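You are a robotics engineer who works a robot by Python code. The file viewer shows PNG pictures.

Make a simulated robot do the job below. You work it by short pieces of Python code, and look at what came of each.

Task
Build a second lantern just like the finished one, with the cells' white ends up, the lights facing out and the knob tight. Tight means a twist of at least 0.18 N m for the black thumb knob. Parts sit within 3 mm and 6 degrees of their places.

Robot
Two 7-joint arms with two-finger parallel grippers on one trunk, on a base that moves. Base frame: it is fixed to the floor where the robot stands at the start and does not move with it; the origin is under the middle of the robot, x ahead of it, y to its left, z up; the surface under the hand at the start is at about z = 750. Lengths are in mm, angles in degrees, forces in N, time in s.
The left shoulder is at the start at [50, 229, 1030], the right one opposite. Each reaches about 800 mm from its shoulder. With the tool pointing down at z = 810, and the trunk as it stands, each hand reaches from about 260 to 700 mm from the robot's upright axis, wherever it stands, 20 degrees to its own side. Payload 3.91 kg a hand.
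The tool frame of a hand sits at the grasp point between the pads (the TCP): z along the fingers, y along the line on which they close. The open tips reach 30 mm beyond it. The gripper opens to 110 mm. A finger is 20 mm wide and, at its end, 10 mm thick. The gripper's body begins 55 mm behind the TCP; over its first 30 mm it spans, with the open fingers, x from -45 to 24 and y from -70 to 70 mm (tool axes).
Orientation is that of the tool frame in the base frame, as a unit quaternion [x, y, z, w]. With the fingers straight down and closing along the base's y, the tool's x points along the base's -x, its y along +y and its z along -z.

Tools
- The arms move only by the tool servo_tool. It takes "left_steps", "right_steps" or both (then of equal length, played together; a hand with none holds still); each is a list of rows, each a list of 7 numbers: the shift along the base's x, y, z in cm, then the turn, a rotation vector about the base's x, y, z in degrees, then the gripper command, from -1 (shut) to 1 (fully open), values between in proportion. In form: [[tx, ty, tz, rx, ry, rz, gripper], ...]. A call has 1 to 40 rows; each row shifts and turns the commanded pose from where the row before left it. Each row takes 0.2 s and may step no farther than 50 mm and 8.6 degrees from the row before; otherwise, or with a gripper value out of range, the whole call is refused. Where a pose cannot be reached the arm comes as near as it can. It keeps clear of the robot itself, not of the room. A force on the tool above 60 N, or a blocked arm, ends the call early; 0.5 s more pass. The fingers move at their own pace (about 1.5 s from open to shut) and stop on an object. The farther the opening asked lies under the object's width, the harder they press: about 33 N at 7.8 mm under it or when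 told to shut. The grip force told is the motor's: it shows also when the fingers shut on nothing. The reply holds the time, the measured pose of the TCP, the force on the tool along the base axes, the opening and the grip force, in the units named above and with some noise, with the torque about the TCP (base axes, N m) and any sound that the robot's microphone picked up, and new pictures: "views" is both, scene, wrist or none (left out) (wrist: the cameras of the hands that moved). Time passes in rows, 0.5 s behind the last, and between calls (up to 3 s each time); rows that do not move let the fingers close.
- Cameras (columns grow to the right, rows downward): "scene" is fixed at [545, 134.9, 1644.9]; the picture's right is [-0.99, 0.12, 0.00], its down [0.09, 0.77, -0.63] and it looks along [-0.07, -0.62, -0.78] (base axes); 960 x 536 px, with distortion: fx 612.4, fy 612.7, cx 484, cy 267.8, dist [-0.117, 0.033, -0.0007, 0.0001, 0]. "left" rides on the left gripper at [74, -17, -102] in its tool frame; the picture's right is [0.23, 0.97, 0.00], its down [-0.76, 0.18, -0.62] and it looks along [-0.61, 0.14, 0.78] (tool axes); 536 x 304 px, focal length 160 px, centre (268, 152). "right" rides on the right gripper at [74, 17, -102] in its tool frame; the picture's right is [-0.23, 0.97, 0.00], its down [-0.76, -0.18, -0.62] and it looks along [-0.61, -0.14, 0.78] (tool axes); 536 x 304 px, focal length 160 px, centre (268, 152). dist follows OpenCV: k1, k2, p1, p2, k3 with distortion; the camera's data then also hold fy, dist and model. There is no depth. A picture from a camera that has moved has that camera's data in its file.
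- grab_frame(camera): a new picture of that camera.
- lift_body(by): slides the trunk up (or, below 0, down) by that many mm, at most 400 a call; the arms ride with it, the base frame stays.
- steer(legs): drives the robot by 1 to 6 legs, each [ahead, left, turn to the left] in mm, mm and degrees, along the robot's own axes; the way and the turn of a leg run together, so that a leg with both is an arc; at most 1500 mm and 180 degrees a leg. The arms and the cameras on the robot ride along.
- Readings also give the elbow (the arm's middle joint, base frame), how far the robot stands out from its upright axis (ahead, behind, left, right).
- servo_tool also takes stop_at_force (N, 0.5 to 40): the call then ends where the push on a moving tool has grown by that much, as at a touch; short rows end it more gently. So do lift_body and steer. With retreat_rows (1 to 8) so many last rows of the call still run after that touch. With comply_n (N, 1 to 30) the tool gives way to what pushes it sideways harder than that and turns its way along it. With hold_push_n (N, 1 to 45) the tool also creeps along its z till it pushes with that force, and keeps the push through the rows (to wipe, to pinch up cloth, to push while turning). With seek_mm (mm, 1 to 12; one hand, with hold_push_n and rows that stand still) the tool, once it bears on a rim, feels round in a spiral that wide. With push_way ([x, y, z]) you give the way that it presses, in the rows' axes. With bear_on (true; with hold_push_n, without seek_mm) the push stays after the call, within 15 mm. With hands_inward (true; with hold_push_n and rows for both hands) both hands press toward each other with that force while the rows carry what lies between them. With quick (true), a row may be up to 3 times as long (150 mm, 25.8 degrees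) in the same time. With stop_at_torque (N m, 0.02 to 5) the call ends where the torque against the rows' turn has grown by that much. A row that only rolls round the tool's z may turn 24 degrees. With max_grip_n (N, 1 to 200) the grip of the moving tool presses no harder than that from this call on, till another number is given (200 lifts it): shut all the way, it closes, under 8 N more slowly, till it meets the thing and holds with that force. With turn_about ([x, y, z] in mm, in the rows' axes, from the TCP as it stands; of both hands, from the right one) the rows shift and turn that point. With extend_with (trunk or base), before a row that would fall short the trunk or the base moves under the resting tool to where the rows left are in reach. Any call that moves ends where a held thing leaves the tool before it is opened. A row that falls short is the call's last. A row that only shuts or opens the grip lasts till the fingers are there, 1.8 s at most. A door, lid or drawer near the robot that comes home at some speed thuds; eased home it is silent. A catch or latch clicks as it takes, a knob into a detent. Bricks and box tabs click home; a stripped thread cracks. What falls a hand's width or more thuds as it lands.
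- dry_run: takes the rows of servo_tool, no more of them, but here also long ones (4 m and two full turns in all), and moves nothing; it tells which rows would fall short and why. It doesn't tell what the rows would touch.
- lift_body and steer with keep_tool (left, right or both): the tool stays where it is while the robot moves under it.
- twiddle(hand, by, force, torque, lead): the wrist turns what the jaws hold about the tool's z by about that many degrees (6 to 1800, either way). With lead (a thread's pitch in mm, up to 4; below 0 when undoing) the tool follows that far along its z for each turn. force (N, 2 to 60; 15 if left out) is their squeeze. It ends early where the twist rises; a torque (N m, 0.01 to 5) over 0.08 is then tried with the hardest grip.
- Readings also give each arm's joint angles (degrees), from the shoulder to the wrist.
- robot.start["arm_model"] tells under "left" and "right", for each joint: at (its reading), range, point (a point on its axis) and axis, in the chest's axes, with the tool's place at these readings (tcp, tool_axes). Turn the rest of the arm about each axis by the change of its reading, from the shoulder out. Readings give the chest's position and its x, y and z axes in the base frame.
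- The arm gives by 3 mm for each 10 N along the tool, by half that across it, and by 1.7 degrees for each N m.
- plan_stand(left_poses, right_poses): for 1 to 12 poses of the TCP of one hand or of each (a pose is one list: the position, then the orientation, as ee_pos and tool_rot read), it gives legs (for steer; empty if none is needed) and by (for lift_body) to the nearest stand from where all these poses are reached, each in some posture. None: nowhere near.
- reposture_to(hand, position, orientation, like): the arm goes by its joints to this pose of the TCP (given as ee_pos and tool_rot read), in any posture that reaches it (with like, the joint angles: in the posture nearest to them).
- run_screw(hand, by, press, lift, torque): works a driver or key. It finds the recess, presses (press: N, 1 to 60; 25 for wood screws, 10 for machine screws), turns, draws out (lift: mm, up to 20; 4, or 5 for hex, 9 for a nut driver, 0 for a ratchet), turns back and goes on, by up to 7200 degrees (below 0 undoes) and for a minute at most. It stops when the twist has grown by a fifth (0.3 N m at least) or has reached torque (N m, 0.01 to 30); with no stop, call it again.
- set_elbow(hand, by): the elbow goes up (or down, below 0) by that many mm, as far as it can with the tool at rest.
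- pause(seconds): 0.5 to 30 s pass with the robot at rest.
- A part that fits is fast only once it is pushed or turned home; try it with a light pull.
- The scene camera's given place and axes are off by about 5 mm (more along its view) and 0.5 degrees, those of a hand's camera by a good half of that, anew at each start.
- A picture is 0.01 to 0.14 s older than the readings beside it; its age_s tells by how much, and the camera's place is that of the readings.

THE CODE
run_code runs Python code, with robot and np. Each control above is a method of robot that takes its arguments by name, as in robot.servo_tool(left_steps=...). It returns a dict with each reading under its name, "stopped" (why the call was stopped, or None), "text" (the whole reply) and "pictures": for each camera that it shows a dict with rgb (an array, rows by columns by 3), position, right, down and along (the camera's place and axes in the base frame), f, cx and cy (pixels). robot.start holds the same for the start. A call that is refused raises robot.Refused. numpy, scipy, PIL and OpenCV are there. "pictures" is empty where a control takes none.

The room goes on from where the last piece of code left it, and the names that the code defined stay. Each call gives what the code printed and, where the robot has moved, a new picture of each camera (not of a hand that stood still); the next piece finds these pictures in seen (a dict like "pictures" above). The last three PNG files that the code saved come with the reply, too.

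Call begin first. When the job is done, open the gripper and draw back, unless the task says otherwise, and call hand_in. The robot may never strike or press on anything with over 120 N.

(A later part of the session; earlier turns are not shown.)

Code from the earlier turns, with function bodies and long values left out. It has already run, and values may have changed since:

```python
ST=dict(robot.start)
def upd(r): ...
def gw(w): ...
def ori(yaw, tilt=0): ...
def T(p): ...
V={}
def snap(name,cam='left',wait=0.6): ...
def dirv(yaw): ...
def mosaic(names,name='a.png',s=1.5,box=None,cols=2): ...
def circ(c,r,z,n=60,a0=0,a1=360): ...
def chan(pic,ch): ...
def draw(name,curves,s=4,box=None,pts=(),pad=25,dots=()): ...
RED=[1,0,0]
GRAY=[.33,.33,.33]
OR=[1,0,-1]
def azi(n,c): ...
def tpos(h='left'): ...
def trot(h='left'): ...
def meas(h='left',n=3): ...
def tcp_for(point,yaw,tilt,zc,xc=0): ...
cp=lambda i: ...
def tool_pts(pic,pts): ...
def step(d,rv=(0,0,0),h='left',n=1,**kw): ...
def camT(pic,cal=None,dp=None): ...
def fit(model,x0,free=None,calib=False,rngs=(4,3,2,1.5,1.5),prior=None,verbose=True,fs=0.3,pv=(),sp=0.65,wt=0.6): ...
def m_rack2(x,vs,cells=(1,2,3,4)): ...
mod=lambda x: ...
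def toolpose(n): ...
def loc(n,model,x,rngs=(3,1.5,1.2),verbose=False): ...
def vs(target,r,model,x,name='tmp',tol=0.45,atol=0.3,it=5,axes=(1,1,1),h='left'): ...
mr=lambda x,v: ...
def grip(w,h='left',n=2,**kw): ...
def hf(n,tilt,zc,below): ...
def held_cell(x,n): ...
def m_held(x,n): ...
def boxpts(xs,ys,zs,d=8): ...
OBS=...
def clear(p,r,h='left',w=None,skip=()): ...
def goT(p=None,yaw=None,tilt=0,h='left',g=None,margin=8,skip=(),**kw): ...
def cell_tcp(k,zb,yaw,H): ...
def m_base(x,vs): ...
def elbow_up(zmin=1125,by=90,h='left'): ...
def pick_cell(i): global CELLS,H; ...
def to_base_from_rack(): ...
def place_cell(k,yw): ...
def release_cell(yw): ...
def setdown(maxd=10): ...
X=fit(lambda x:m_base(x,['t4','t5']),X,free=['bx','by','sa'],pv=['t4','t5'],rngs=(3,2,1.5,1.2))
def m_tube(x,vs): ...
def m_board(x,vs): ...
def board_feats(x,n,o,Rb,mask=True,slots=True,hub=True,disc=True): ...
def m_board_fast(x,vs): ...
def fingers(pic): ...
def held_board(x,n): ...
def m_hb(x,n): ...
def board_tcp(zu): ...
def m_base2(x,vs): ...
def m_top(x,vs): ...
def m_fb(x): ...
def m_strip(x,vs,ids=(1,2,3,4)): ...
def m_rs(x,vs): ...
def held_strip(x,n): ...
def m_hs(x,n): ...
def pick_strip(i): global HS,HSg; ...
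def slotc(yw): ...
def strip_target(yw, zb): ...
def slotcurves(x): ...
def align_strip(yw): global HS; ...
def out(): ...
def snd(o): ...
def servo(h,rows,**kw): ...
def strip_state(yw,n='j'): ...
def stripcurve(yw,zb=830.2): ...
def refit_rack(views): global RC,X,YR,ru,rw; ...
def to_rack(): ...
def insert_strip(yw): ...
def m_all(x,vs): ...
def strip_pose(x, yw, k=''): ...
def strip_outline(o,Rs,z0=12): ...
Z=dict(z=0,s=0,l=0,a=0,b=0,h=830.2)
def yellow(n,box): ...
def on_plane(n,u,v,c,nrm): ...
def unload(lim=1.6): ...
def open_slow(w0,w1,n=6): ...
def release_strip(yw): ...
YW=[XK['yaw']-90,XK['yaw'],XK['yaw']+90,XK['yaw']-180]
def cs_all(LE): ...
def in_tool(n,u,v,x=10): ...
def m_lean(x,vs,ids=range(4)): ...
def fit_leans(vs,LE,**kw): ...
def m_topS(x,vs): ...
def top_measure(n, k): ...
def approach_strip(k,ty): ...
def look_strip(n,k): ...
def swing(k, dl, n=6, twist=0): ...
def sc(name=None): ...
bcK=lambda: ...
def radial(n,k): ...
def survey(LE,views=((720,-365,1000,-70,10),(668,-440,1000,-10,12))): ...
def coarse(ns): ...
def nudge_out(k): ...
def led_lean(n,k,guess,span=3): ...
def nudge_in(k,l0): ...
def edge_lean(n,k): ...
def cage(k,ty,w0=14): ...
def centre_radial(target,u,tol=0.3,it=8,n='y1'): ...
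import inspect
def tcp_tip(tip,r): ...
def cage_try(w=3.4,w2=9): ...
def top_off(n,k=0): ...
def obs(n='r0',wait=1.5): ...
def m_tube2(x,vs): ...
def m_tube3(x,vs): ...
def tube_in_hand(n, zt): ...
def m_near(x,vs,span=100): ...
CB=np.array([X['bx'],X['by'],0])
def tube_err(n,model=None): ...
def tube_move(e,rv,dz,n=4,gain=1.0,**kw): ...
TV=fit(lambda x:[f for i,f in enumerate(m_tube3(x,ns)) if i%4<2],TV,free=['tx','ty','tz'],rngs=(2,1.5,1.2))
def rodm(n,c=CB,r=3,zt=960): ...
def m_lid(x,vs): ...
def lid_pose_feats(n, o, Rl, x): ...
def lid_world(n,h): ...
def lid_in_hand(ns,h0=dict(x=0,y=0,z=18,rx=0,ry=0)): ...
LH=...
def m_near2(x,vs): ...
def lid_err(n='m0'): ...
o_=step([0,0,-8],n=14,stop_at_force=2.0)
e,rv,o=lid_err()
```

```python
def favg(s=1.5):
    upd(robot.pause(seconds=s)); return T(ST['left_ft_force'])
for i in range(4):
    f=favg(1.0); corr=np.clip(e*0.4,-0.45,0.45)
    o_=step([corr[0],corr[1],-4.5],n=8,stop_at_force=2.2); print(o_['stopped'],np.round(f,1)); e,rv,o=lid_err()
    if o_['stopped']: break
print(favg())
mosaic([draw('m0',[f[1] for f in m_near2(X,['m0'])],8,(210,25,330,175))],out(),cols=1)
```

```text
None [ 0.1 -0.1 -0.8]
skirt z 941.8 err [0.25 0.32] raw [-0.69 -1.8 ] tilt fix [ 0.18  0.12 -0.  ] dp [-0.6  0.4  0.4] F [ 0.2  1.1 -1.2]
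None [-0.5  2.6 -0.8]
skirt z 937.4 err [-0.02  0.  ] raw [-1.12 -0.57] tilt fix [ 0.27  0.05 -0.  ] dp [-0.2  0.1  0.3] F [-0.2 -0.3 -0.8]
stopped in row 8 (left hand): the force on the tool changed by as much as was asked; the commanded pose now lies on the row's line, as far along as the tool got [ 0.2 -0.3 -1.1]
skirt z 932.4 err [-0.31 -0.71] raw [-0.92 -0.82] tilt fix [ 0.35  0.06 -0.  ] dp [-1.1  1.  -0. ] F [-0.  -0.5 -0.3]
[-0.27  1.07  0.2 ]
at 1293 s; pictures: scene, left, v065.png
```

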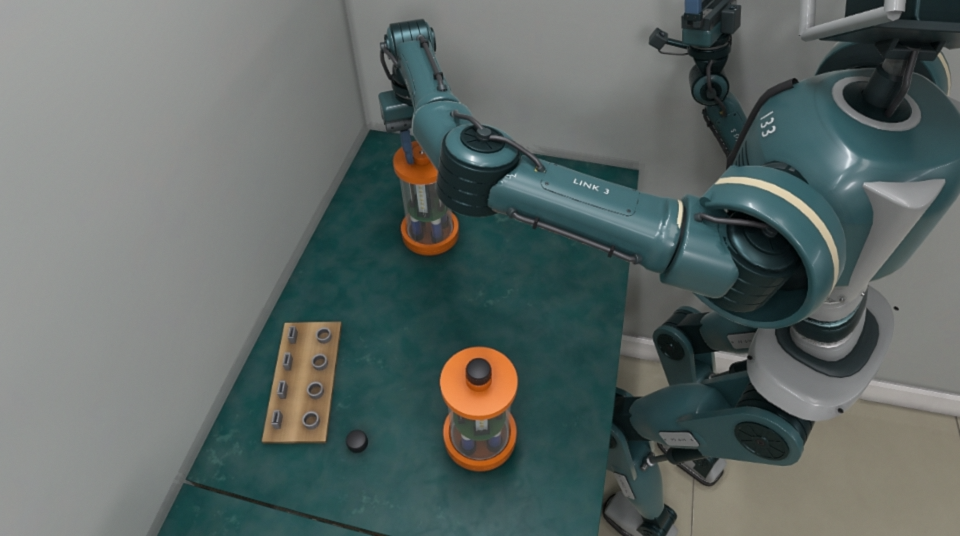

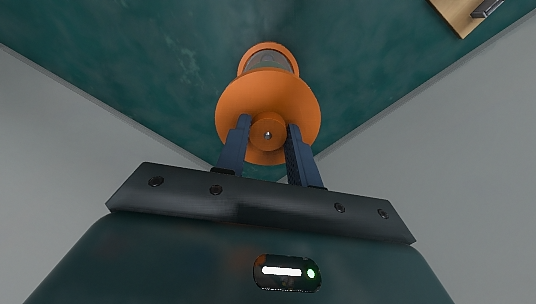

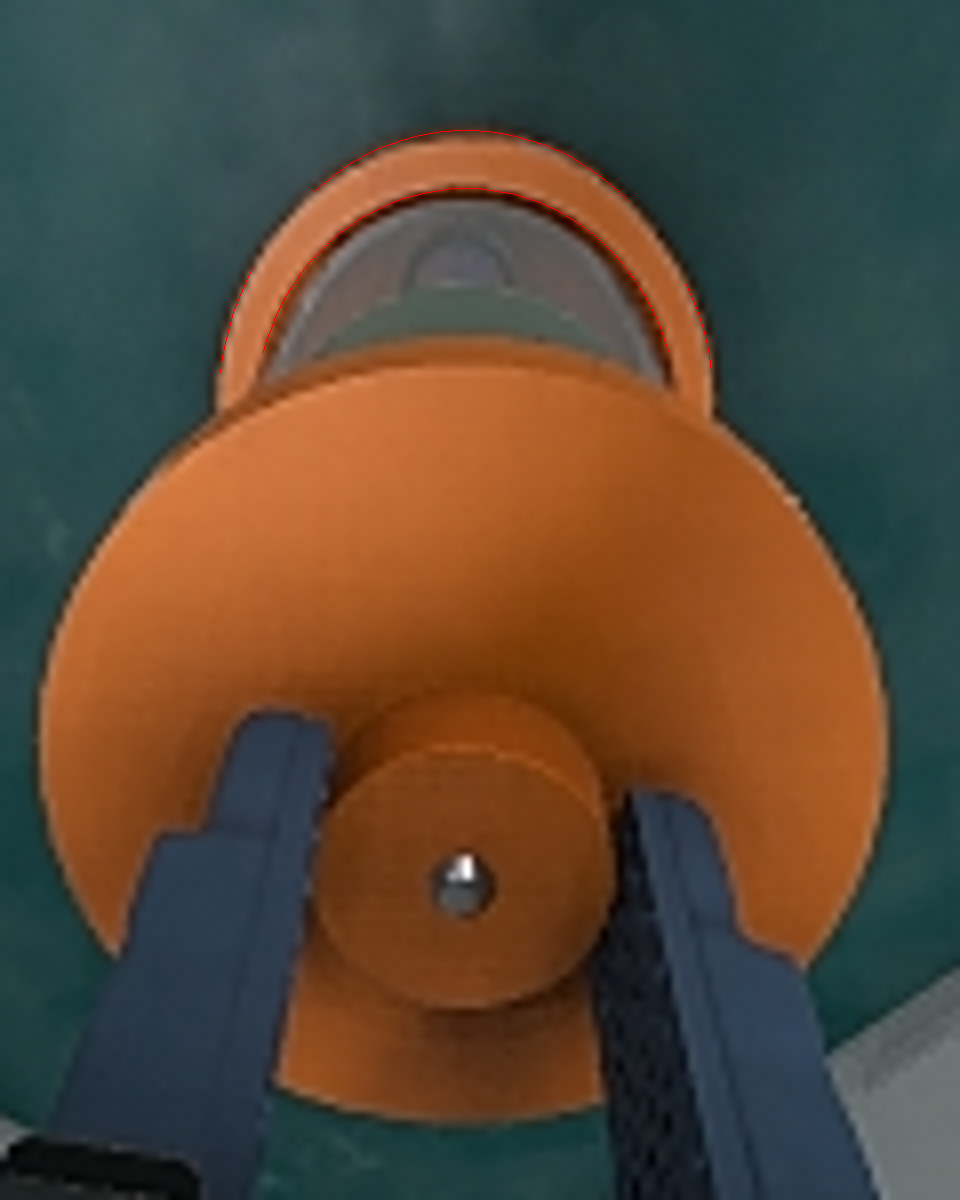

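```python
for i in range(7):
    corr=np.clip(e*0.3,-0.3,0.3); dz=-3.5 if o[2]>926 else -1.6
    o_=step([corr[0],corr[1],dz],n=6 if dz<-2 else 3,stop_at_force=3.5); print(o_['stopped']); e,rv,o=lid_err(); f=favg(1.0); print('   f',np.round(f,1))
    if f[2]>2: break
mosaic([draw('m0',[f[1] for f in m_near2(X,['m0'])],8,(210,25,330,175))],out(),cols=1)
```

```text
None
skirt z 930.4 err [-0.36 -0.36] raw [-1.74 -1.21] tilt fix [ 0.22 -0.    0.  ] dp [-1.3 -1.6 -0. ] F [-0.1  0.5  0.1]
   f [-0.1  1.  -0.2]
None
skirt z 925.8 err [0.57 0.23] raw [-0.59  0.04] tilt fix [ 0.21  0.13 -0.  ] dp [-1.2  1.1  0.2] F [ 0.1 -0.4 -1.4]
   f [-0.3  0.9 -1.9]
None
skirt z 924.6 err [0.27 0.37] raw [-1.7   0.18] tilt fix [ 0.05  0.09 -0.  ] dp [-1.   0.9  0.1] F [-0.3  2.1  0.2]
   f [-0.7  2.2  0.4]
None
skirt z 923.6 err [0.19 0.4 ] raw [-0.35 -0.94] tilt fix [ 0.06  0.14 -0.  ] dp [-1.3  1.1  0. ] F [-0.6  3.1  1.3]
   f [-0.9  3.8  1.5]
None
skirt z 923.7 err [0.04 0.22] raw [-0.51 -1.1 ] tilt fix [ 0.13  0.1  -0.  ] dp [-1.4  1.2  0.1] F [-2.9  2.   2.5]
   f [-2.5  2.   3.4]
at 1307 s; pictures: scene, left, v066.png
```

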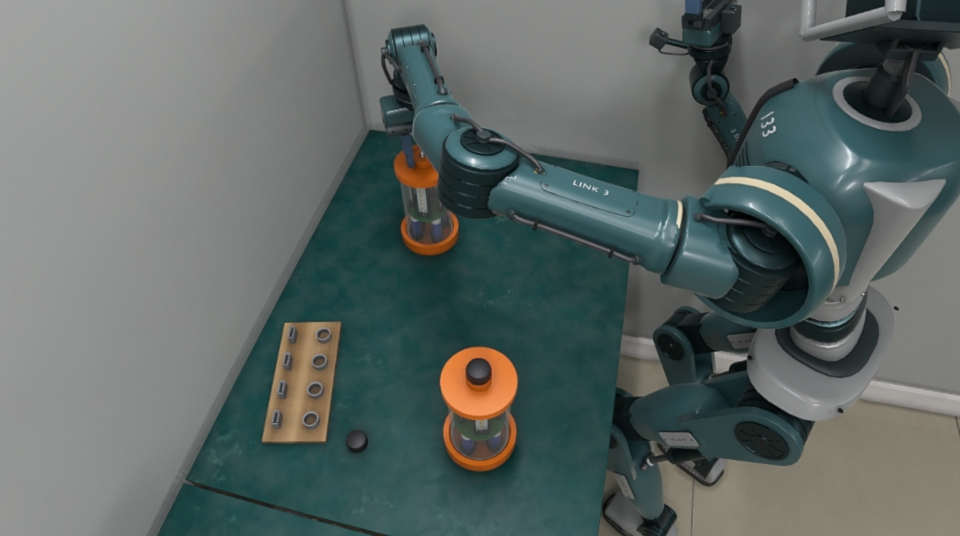

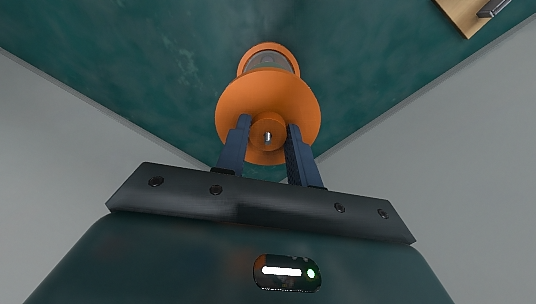

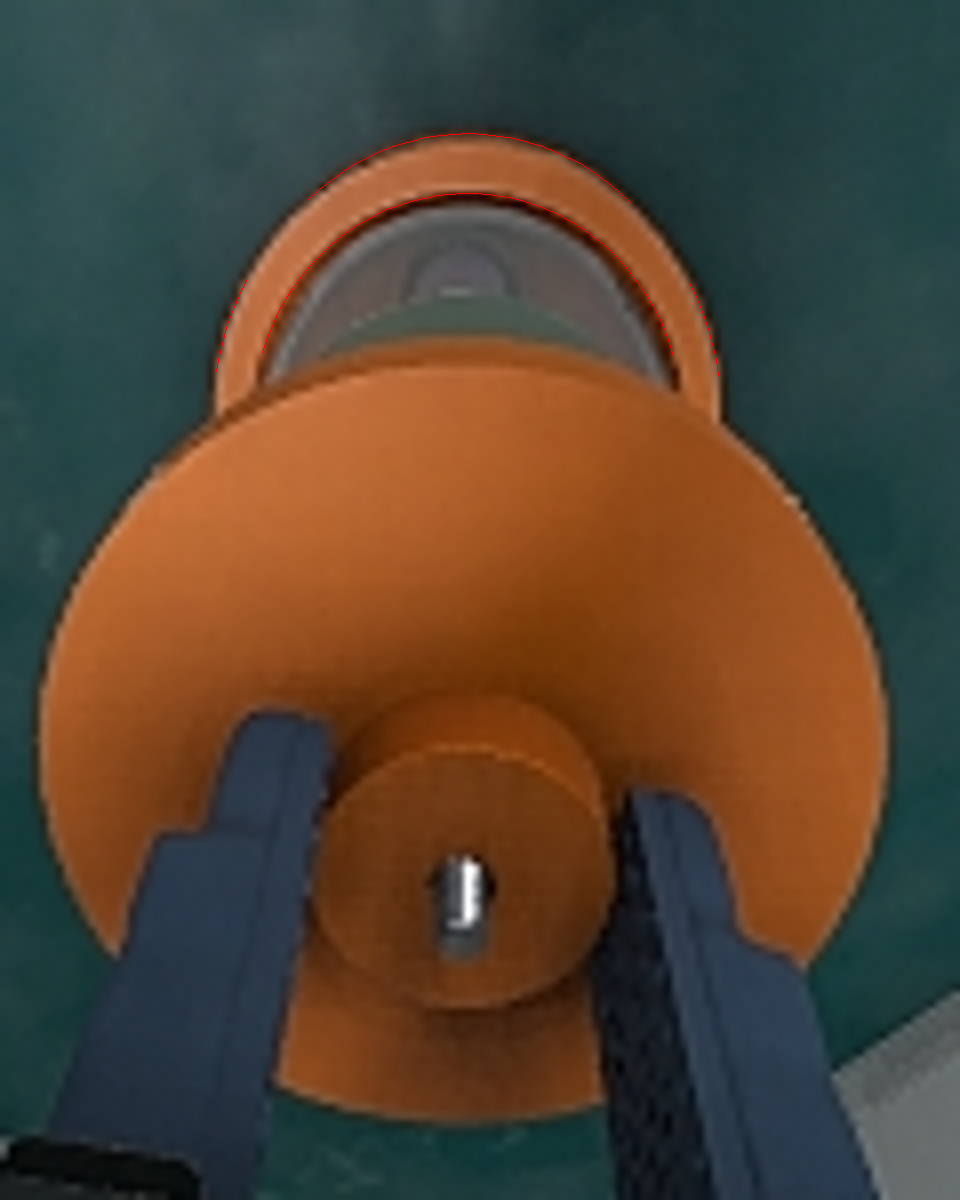

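```python
grip(0,n=5,max_grip_n=2); grip(60,n=10)
step([0,0,45],n=6); grip(100,n=4,max_grip_n=200)
OBS['tube']=(X['bx'],X['by'],51,937); OBS['boss']=(X['bx'],X['by'],17,951)
# slanted side views of the new lantern
def side_view(c,yaw,name,dist=120,z=965,tilt=35):
    p=np.array([c[0],c[1],0])-dist*dirv(yaw)+[0,0,z]
    goT(p,yaw,tilt,g=gw(100)); snap(name)
goT([680,-400,1030],-45,10,g=gw(100))
side_view(CB,-45,'n0',dist=110,z=985,tilt=10)
side_view(CB,-45,'n1',dist=110,z=930,tilt=25)
mosaic([draw(n,[],4,(168,0,368,200)) for n in ('n0','n1')],out(),cols=2)
```

```text
left T [ 745.81 -447.76  968.4 ] yaw -59.8 tilt 0.1 roll -0.2 F [-2.3   1.42  3.3 ] M [ 0.03  0.05 -0.03] w 33.9 gf 3.7 el [ 589. -190. 1173.] q [  97.   27. -101.   60.  100.  -86.    2.] 
left T [ 745.58 -447.74  968.4 ] yaw -59.8 tilt 0.2 roll -0.1 F [-0.25 -0.19 -0.4 ] M [-0.02  0.02  0.03] w 59.5 gf 0.0 el [ 589. -190. 1173.] q [  97.   27. -101.   61.  100.  -86.    2.] 
left T [ 745.2  -447.55 1010.4 ] yaw -59.8 tilt 0.1 roll -0.1 F [-0.67  0.72  0.7 ] M [0.03 0.03 0.04] w 99.6 gf 0.1 el [ 585. -192. 1189.] q [101.  27. -99.  60. 100. -91.   2.] 
left T [ 683.21 -401.24 1031.9 ] yaw -45.4 tilt 10.1 roll 0.1 F [-0.53 -0.29 -1.  ] M [0.01 0.   0.01] w 99.6 gf 0.0 el [ 577.  -88. 1201.] q [106.  46. -99.  95.  96. -84.  33.] 
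left T [ 665.23 -368.97  981.2 ] yaw -44.9 tilt 10.0 roll -0.1 F [0.12 0.25 0.5 ] M [-0.03  0.01 -0.04] w 99.6 gf 0.2 el [ 572.  -56. 1185.] q [ 103.   53. -102.  104.   92.  -79.   36.] 
left T [ 667.15 -372.32  930.7 ] yaw -44.6 tilt 24.8 roll -0.0 F [-0.41 -0.04 -0.2 ] M [-0.02 -0.04  0.02] w 99.6 gf 0.1 el [ 559.  -24. 1153.] q [  95.   59. -104.  114.   71.  -62.   45.]
at 1318 s; pictures: scene, left, v067.png
```

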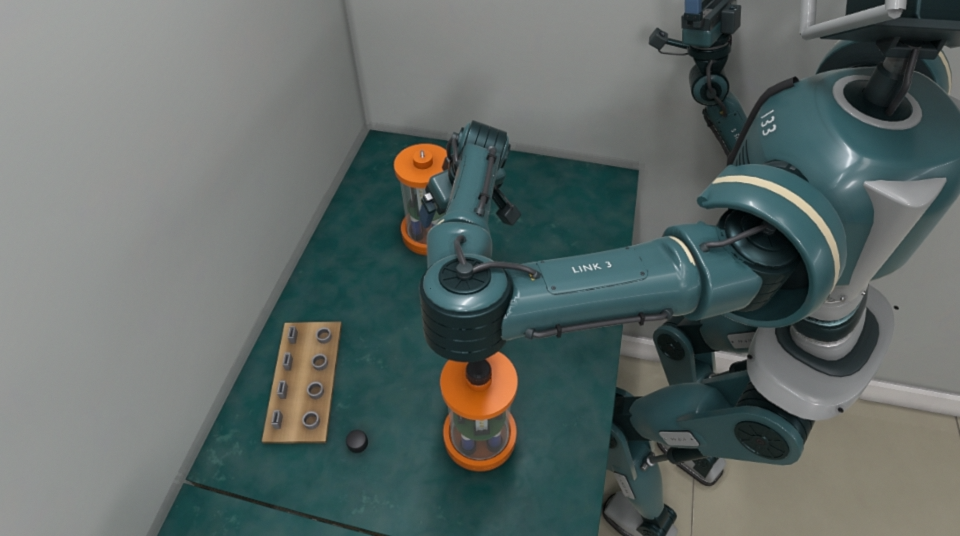

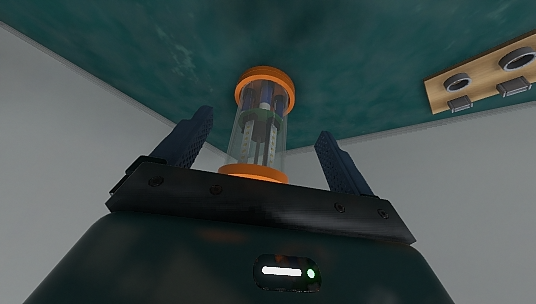

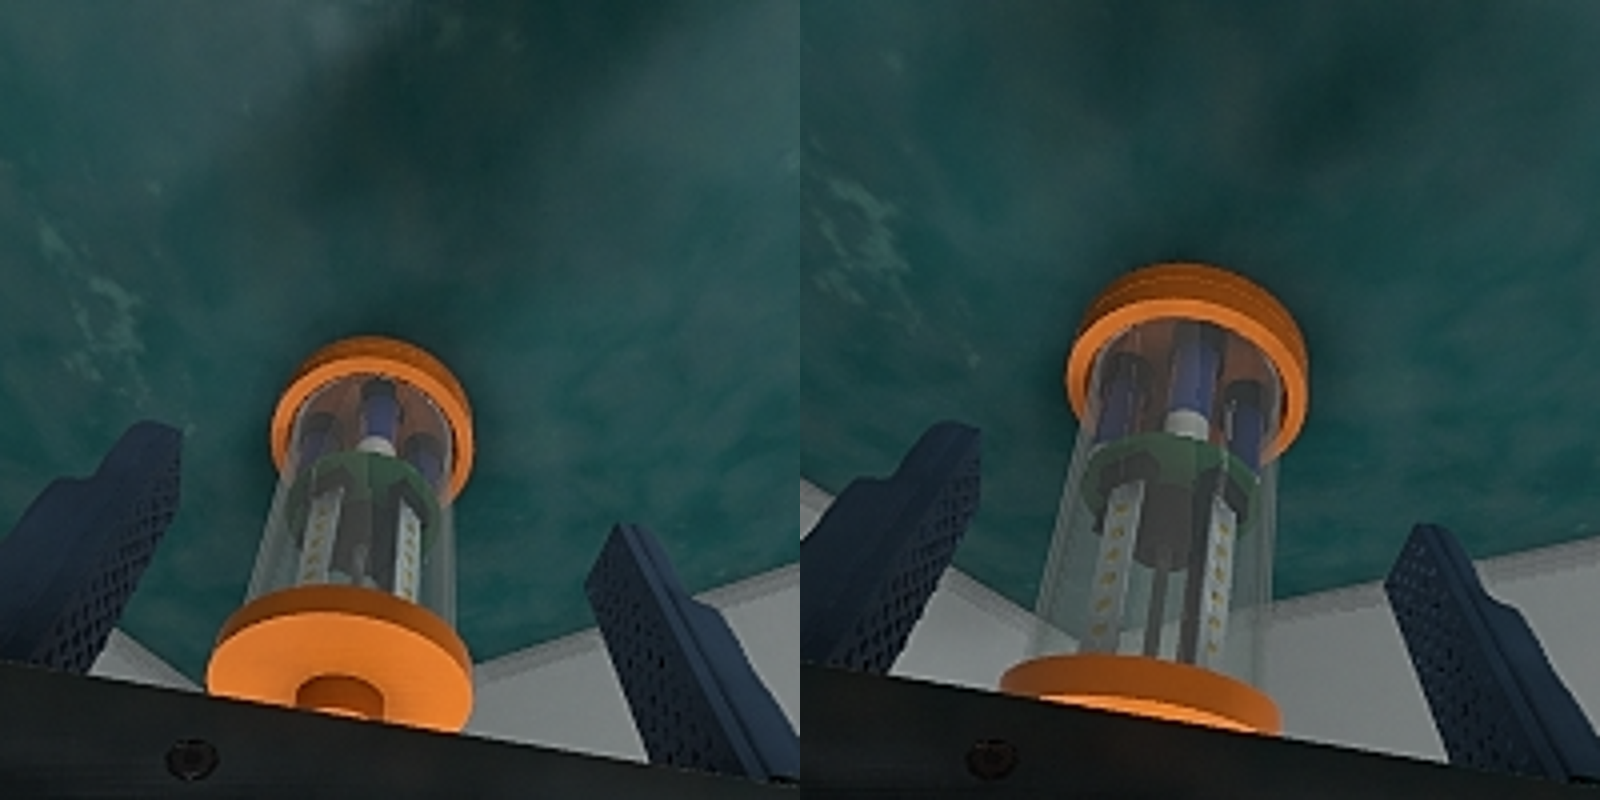

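```python
CF=np.array([558,-65,0.])
goT([640,-330,1010],0,10,g=gw(100)); elbow_up(1200,50)
print(robot.start['arm_model']['left']['range'])
for nm,(p,y,t) in dict(f2=([630,-190,1000],45,25),f3=([660,-160,985],70,22)).items():
    try:
        goT(p,y,t,g=gw(100)); elbow_up(1130,50); snap(nm)
    except Exception as ex: print(nm,ex)
mosaic([draw(n,[],2,(0,0,536,304)) for n in ('f2','f3') if n in V],out(),cols=2)
```

```text
left T [ 642.82 -330.09 1013.7 ] yaw 0.2 tilt 10.1 roll 0.1 F [ 0.22 -0.03 -0.4 ] M [-0.05  0.   -0.01] w 99.6 gf 0.2 el [ 557.  -35. 1192.] q [ 108.   56. -101.  112.   91.  -90.   84.] 
  elbow [ 557.  -35. 1192.] -> [ 548.  -39. 1245.]
[[-66.0, 170.0], [-23.0, 147.0], [-147.0, 147.0], [2.0, 144.0], [-164.0, 164.0], [-115.0, 115.0], [-172.0, 172.0]]
left T [ 629.23 -189.9   998.8 ] yaw 45.0 tilt 24.8 roll 0.0 F [0.69 0.45 0.  ] M [ 0.02 -0.   -0.02] w 99.6 gf 0.0 el [ 505.   46. 1197.] q [ 128.   72. -125.  128.   79.  -99.  125.] 
left T [ 658.06 -159.68  985.8 ] yaw 70.1 tilt 22.3 roll -0.0 F [0.44 0.26 0.2 ] M [ 0.02  0.06 -0.02] w 99.6 gf 0.1 el [ 509.   44. 1190.] q [ 124.   72. -124.  115.   83. -101.  139.]
at 1325 s; pictures: scene, left
```

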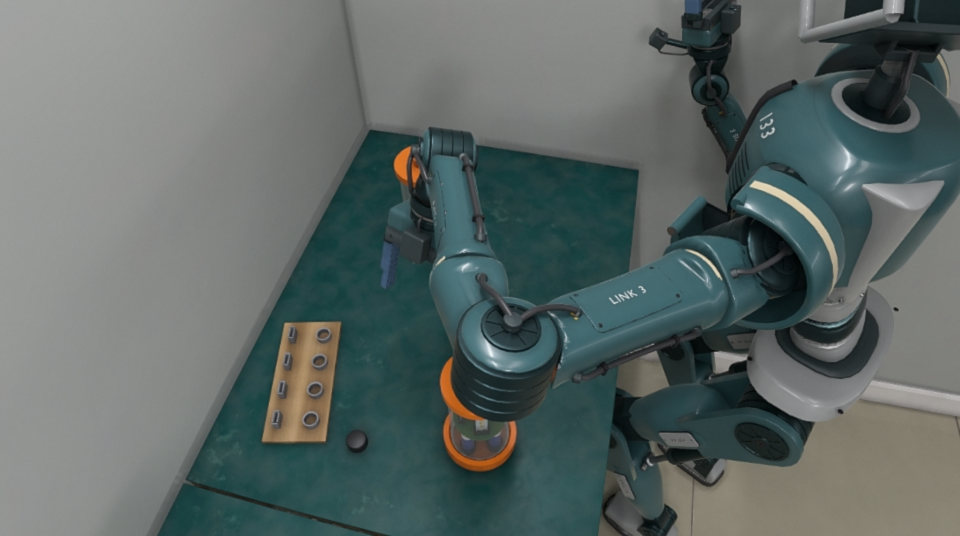

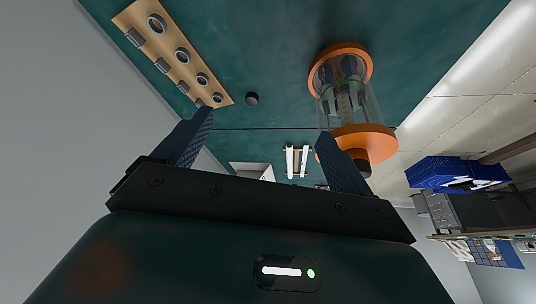

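```python
goT([600,-175,985],85,22,g=gw(110)); snap('f4')
def m_lant(x,vs,boss=True):
    F=[]; c=(x['bx'],x['by']); cl=(x['bx']+x['ex'],x['by']+x['ey']); z0=x['lz']; z1=z0+x['h1']; r=x['r']
    for n in vs:
        a=azi(n,c)
        F+=[([n],circ(c,55.04,x['bz'],30,a-100,a+100),circ(c,52,x['bz'],30,a-100,a+100),RED,1,12),
            ([n],circ(c,46.9,x['bz'],26,a-80,a+80),circ(c,50,x['bz'],26,a-80,a+80),RED,1,12),
            ([n],circ(c,55.04,x['z0'],20,a-55,a+55),circ(c,55.04,x['z0']+3,20,a-55,a+55),OR,1,8),
            ([n],circ(cl,r,z0,30,a-65,a+65),circ(cl,r,z0+3,30,a-65,a+65),OR,1,12),
            ([n],circ(cl,r,z1,30,a-65,a+65),circ(cl,r-4,z1,30,a-65,a+65),RED,1,10),
            ([n],circ(cl,r,z1,14,a+78,a+135),circ(cl,r-4,z1,14,a+78,a+135),OR,1,12),
            ([n],circ(cl,r,z1,14,a-135,a-78),circ(cl,r-4,z1,14,a-135,a-78),OR,1,12)]
    return F
LF=dict(bx=558,by=-65,bz=773.5,z0=751.9,ex=0,ey=0,lz=922,h1=12,r=49.7)
vf=['f2','f3','f4']
LF=fit(lambda x:m_lant(x,vf),LF,free=['bx','by','lz','h1','r'],pv=vf,rngs=(3,2,1.5,1.2,1.2))
LN=dict(bx=X['bx'],by=X['by'],bz=773.5,z0=751.9,ex=0,ey=0,lz=923,h1=12,r=49.7)
vn=['n0','n1']
LN=fit(lambda x:m_lant(x,vn),LN,free=['bx','by','lz','h1','r'],pv=vn,rngs=(3,2,1.5,1.2,1.2))
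mosaic([draw(n,[f[1] for f in m_lant(LF,[n])],4,pad=25) for n in vf]+[draw(n,[f[1] for f in m_lant(LN,[n])],4,pad=8) for n in vn],out(),cols=3)
```

```text
left T [ 603.87 -175.58  983.4 ] yaw 84.9 tilt 22.0 roll 0.3 F [ 0.32 -0.31  0.2 ] M [ 0.01 -0.02 -0.03] w 109.6 gf 0.0 el [ 514.   38. 1195.] q [ 123.   72. -124.  122.   91. -104.  162.] 
n 418 mad 0.14 bx=557.45(0.39) by=-63.69(0.43) lz=921.74(0.30) h1=12.75(0.18) r=49.95(0.12)
dp {'f2': [-0.4, 0.1, 0.4], 'f3': [0.2, -0.3, -0.2], 'f4': [0.3, 0.1, -0.2]}
n 241 mad 0.10 bx=746.18(0.51) by=-450.28(0.50) lz=921.84(0.43) h1=12.80(0.35) r=49.75(0.30)
dp {'n0': [0.3, 0.4, -0.5], 'n1': [-0.3, -0.4, 0.4]}
at 1327 s; pictures: scene, left, v069.png
```

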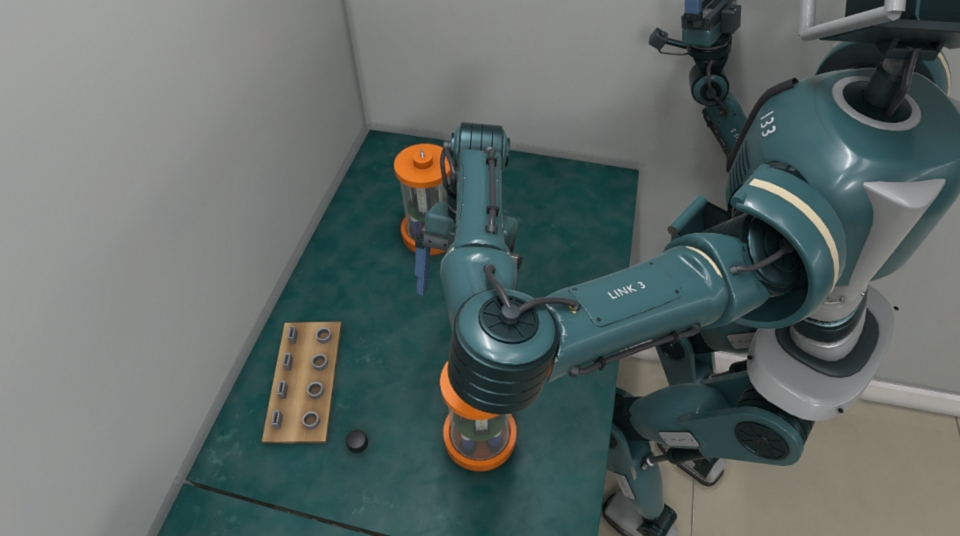

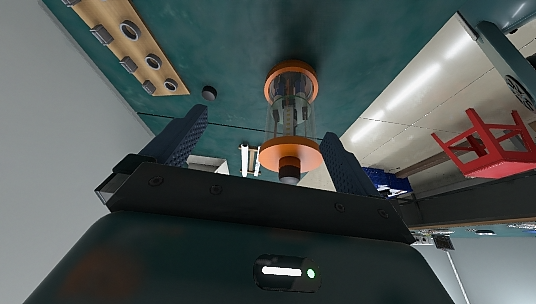

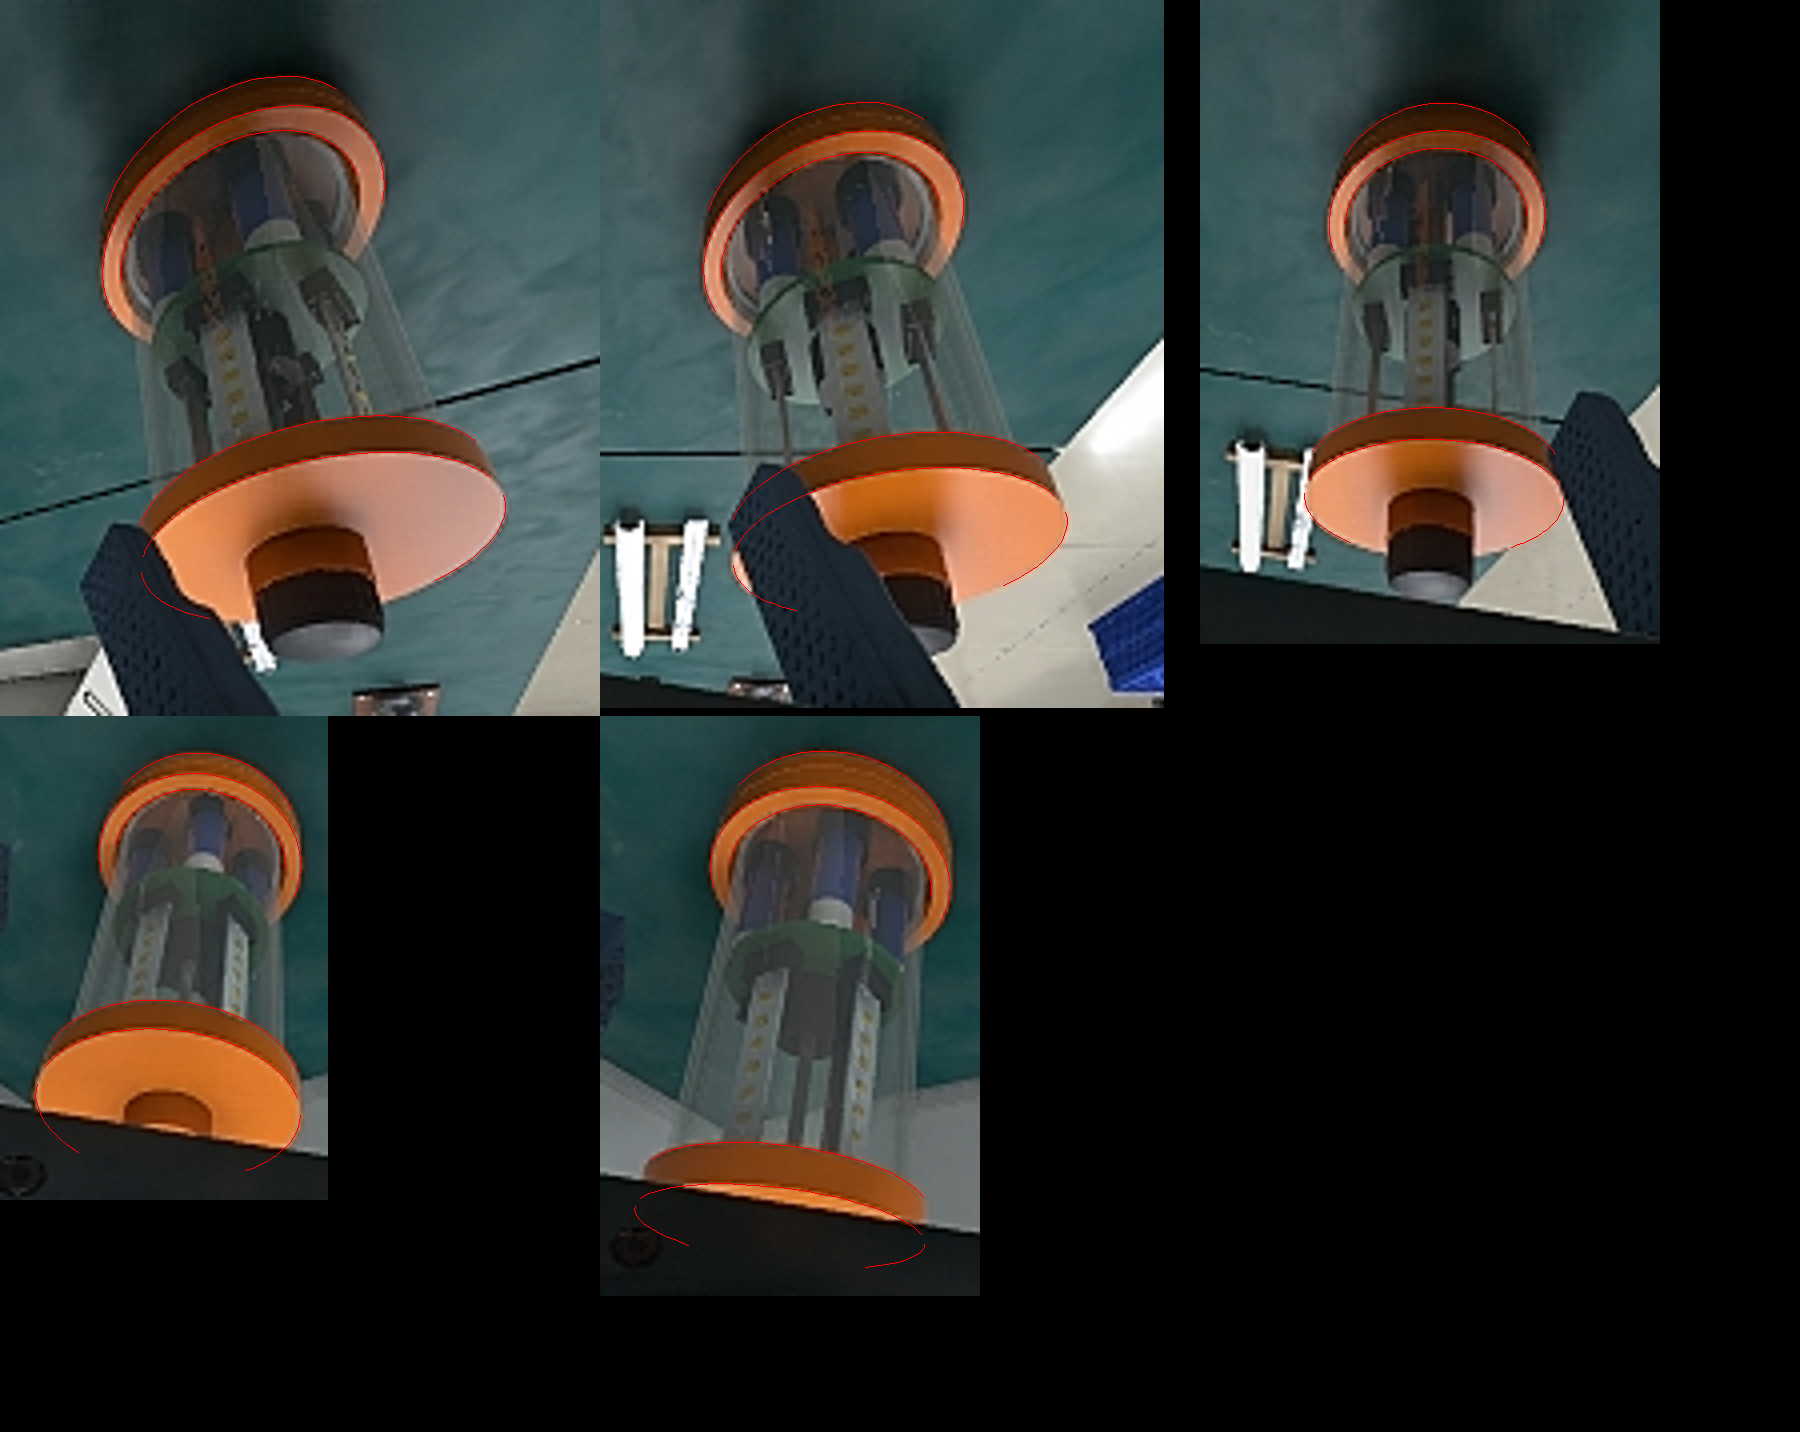

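```python
for n in vn: loc(n,lambda x:m_lant(dict(LN,bx=X['bx'],by=X['by']),[n]),X)
mosaic([draw(n,[strip_outline(*strip_pose(Z,YW[k])) for k in range(4)],8,pad=14) for n in vn],out(),cols=2)
goT([660,-170,1020],50,10,g=gw(70)); 
goT([738,-30,1010],30,5,g=gw(70)); elbow_up(1200,50)
goT([738,-10,880],20,0,g=gw(70)); elbow_up(1150,50); snap('k0')
```

```text
left T [ 658.74 -169.5  1022.4 ] yaw 50.0 tilt 9.5 roll -0.1 F [ 0.04 -0.41  0.3 ] M [-0.    0.01  0.01] w 69.5 gf 0.1 el [ 491.   67. 1176.] q [ 126.   79. -116.  114.   91.  -99.  113.] 
left T [ 736.54  -28.89 1006.7 ] yaw 29.9 tilt 4.9 roll 0.0 F [ 0.13 -0.38  0.1 ] M [0.01 0.01 0.  ] w 69.5 gf 0.0 el [ 456.   96. 1146.] q [ 122.   89. -112.   90.   86.  -97.   60.] 
  elbow [ 456.   96. 1146.] -> [ 454.   93. 1150.]
left T [741.02  -9.31 881.1 ] yaw 20.1 tilt -0.1 roll 0.0 F [ 0.7 -0.5 -1. ] M [0.03 0.01 0.01] w 69.5 gf 0.0 el [ 466.   89. 1143.] q [ 107.   87. -121.   81.   93.  -76.   44.] 
  elbow [ 466.   89. 1143.] -> [ 466.   89. 1147.]
at 1335 s; pictures: scene, left, v070.png
```

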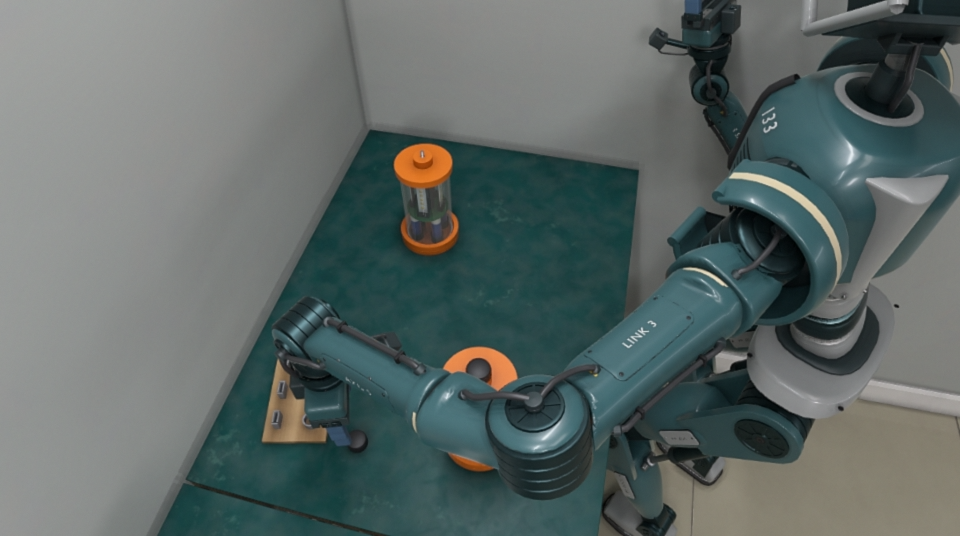

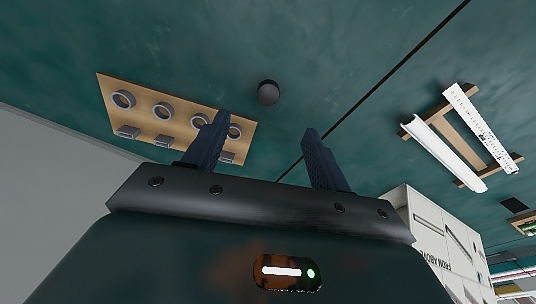

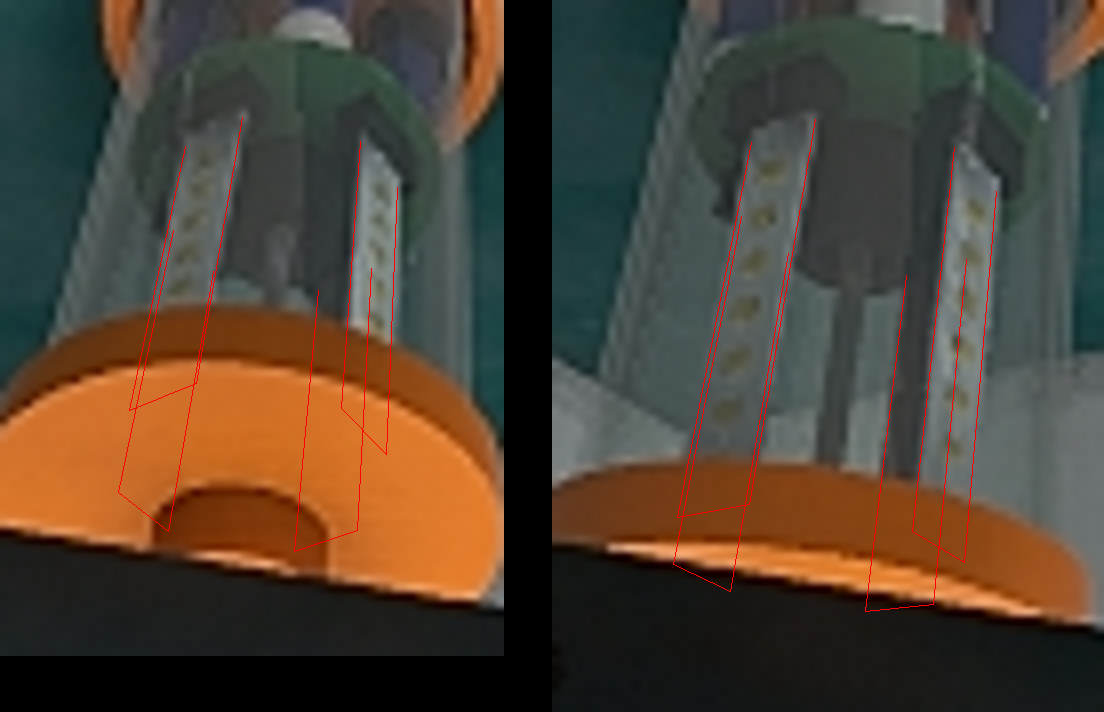

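```python
goT([738,-10,830],30,0,g=gw(60)); snap('k1')
goT([738,-10,830],80,0,g=gw(60)); snap('k2')
goT([720,-70,815],80,12,g=gw(80)); snap('k3')
def m_knob(x,vs):
    F=[]; c=(x['x'],x['y']); z1=x['z0']+x['h']
    for n in vs:
        a=azi(n,c)
        F+=[([n],circ(c,x['r'],z1,30,a+85,a+275),circ(c,x['r']-2,z1,30,a+85,a+275),KCH,1,4),
            ([n],circ(c,x['r'],z1,20,a-60,a+60),circ(c,x['r']-2,z1,20,a-60,a+60),GRAY,1,3),
            ([n],circ(c,x['r'],x['z0'],20,a-65,a+65),circ(c,x['r']-2,x['z0'],20,a-65,a+65),KCH,1,3)]
    return F
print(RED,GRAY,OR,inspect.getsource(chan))
KCH=(1.0,-0.6,-0.4)
KN=dict(x=738,y=-10,z0=752,h=18,r=16)
mosaic([draw(n,[f[1] for f in m_knob(KN,[n])],10,pad=8) for n in ('k0','k1','k2','k3')],out(),cols=4)
```

```text
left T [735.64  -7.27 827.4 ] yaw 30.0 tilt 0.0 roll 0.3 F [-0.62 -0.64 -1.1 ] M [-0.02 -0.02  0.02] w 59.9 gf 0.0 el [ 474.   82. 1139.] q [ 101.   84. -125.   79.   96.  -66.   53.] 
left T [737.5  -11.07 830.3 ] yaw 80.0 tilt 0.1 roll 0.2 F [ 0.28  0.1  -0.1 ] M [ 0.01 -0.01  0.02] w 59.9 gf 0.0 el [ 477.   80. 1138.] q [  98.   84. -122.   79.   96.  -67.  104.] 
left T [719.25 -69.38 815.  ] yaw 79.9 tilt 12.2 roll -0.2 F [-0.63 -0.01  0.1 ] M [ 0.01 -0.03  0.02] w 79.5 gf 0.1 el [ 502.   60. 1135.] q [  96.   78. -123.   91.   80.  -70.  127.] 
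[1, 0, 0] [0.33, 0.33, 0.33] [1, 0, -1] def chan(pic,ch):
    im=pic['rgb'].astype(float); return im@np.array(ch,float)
at 1341 s; pictures: scene, left, v071.png
```

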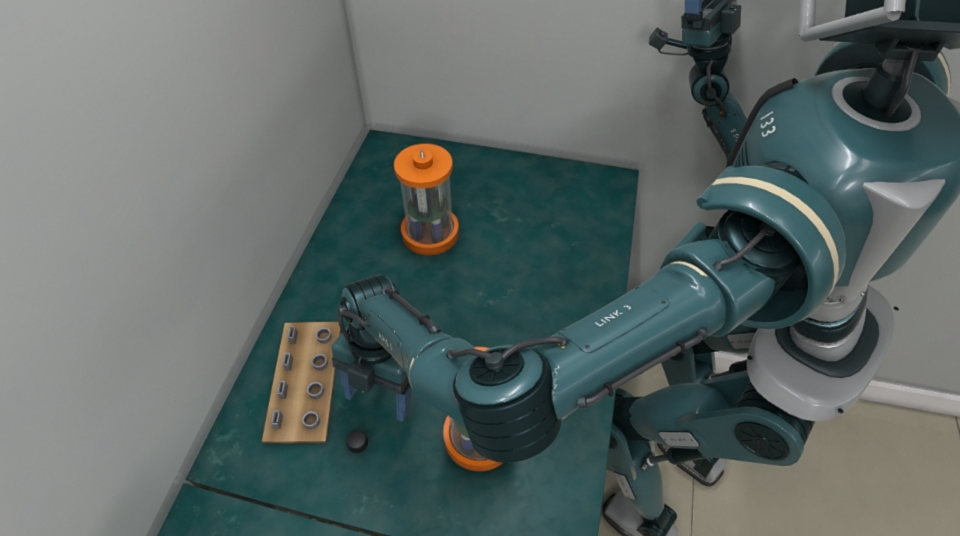

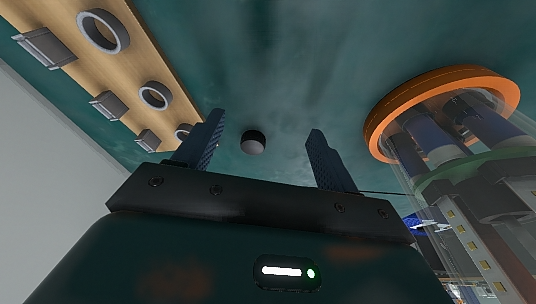

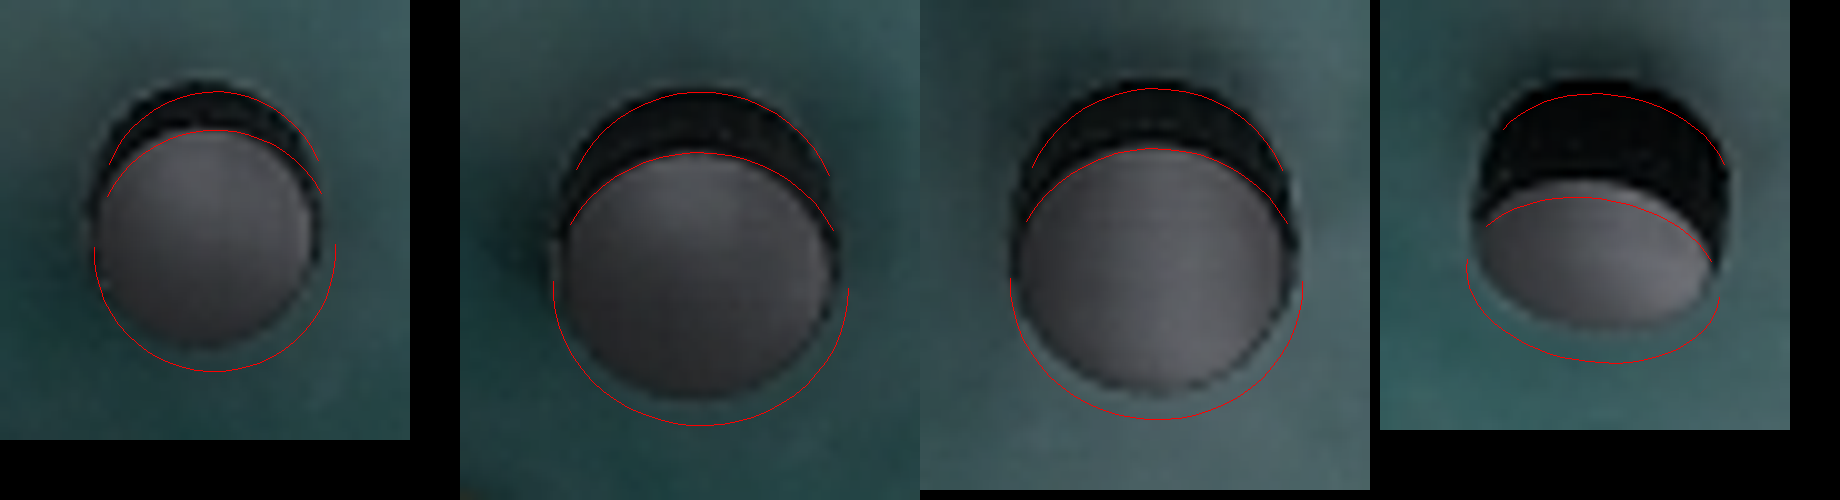

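```python
def m_knob(x,vs):
    F=[]; c=(x['x'],x['y']); z1=x['z0']+x['h']
    for n in vs:
        a=azi(n,c)
        F+=[([n],circ(c,x['rt'],z1,24,a+110,a+250),circ(c,x['rt']-2,z1,24,a+110,a+250),KCH,1,4),
            ([n],circ(c,x['rt'],z1,24,a-75,a+75),circ(c,x['rt']-2,z1,24,a-75,a+75),GRAY,1,5),
            ([n],circ(c,x['r'],x['z0'],20,a-65,a+65),circ(c,x['r']-2,x['z0'],20,a-65,a+65),(0,1,0),-1,4)]
    return F
vk=['k0','k1','k2','k3']
KN=dict(x=737.3,y=-11.5,z0=752,h=17,r=16,rt=14.5)
KN=fit(lambda x:m_knob(x,vk),KN,free=['x','y','h','r','rt'],pv=vk,rngs=(2.5,1.5,1.2,1.2))
ims=[draw(n,[f[1] for f in m_knob(KN,[n])],10,pad=8) for n in vk]
goT([KN['x'],KN['y'],815],60,0,g=gw(50))
p,r=vs([KN['x'],KN['y'],812],ori(60,0),m_knob,KN,'k4',tol=0.6,atol=0.25,it=4,axes=(1,1,0))
mosaic(ims+[draw('k4',[f[1] for f in m_knob(KN,['k4'])],10,pad=8)],out(),cols=5)
```

```text
n 272 mad 0.11 x=738.22(0.35) y=-11.42(0.41) h=16.20(0.48) r=16.04(0.22) rt=14.63(0.08)
dp {'k0': [0.2, 0.4, 0.2], 'k1': [0.1, -0.5, 0.1], 'k2': [-0.3, -0.3, -0.3], 'k3': [-0.0, 0.5, 0.4]}
left T [738.81 -11.77 816.5 ] yaw 60.2 tilt -0.3 roll -0.1 F [-0.03  0.09  0.9 ] M [-0.03 -0.    0.04] w 49.7 gf 0.1 el [ 482.   78. 1131.] q [  93.   83. -120.   78.   97.  -64.   83.] 
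  vs [-0.4  0.8 -0. ] [ 0.23  0.05 -0.34] dp [-1.27  0.59  1.06]
  vs [ 0.74  0.51 -0.  ] [-0.3  -0.04  0.25] dp [-0.36  0.24  0.62]
  vs [-0.14 -0.09 -0.  ] [ 0.17  0.14 -0.28] dp [-0.92 -0.65  0.69]
  vs [ 0.09  0.09 -0.  ] [-0.16 -0.39  0.21] dp [ 0.04 -0.4   0.33]
  vs [ 0.46 -0.04 -0.  ] [0.21 0.19 0.3 ] dp [-0.44  0.79  0.35]
at 1347 s; pictures: scene, left
```

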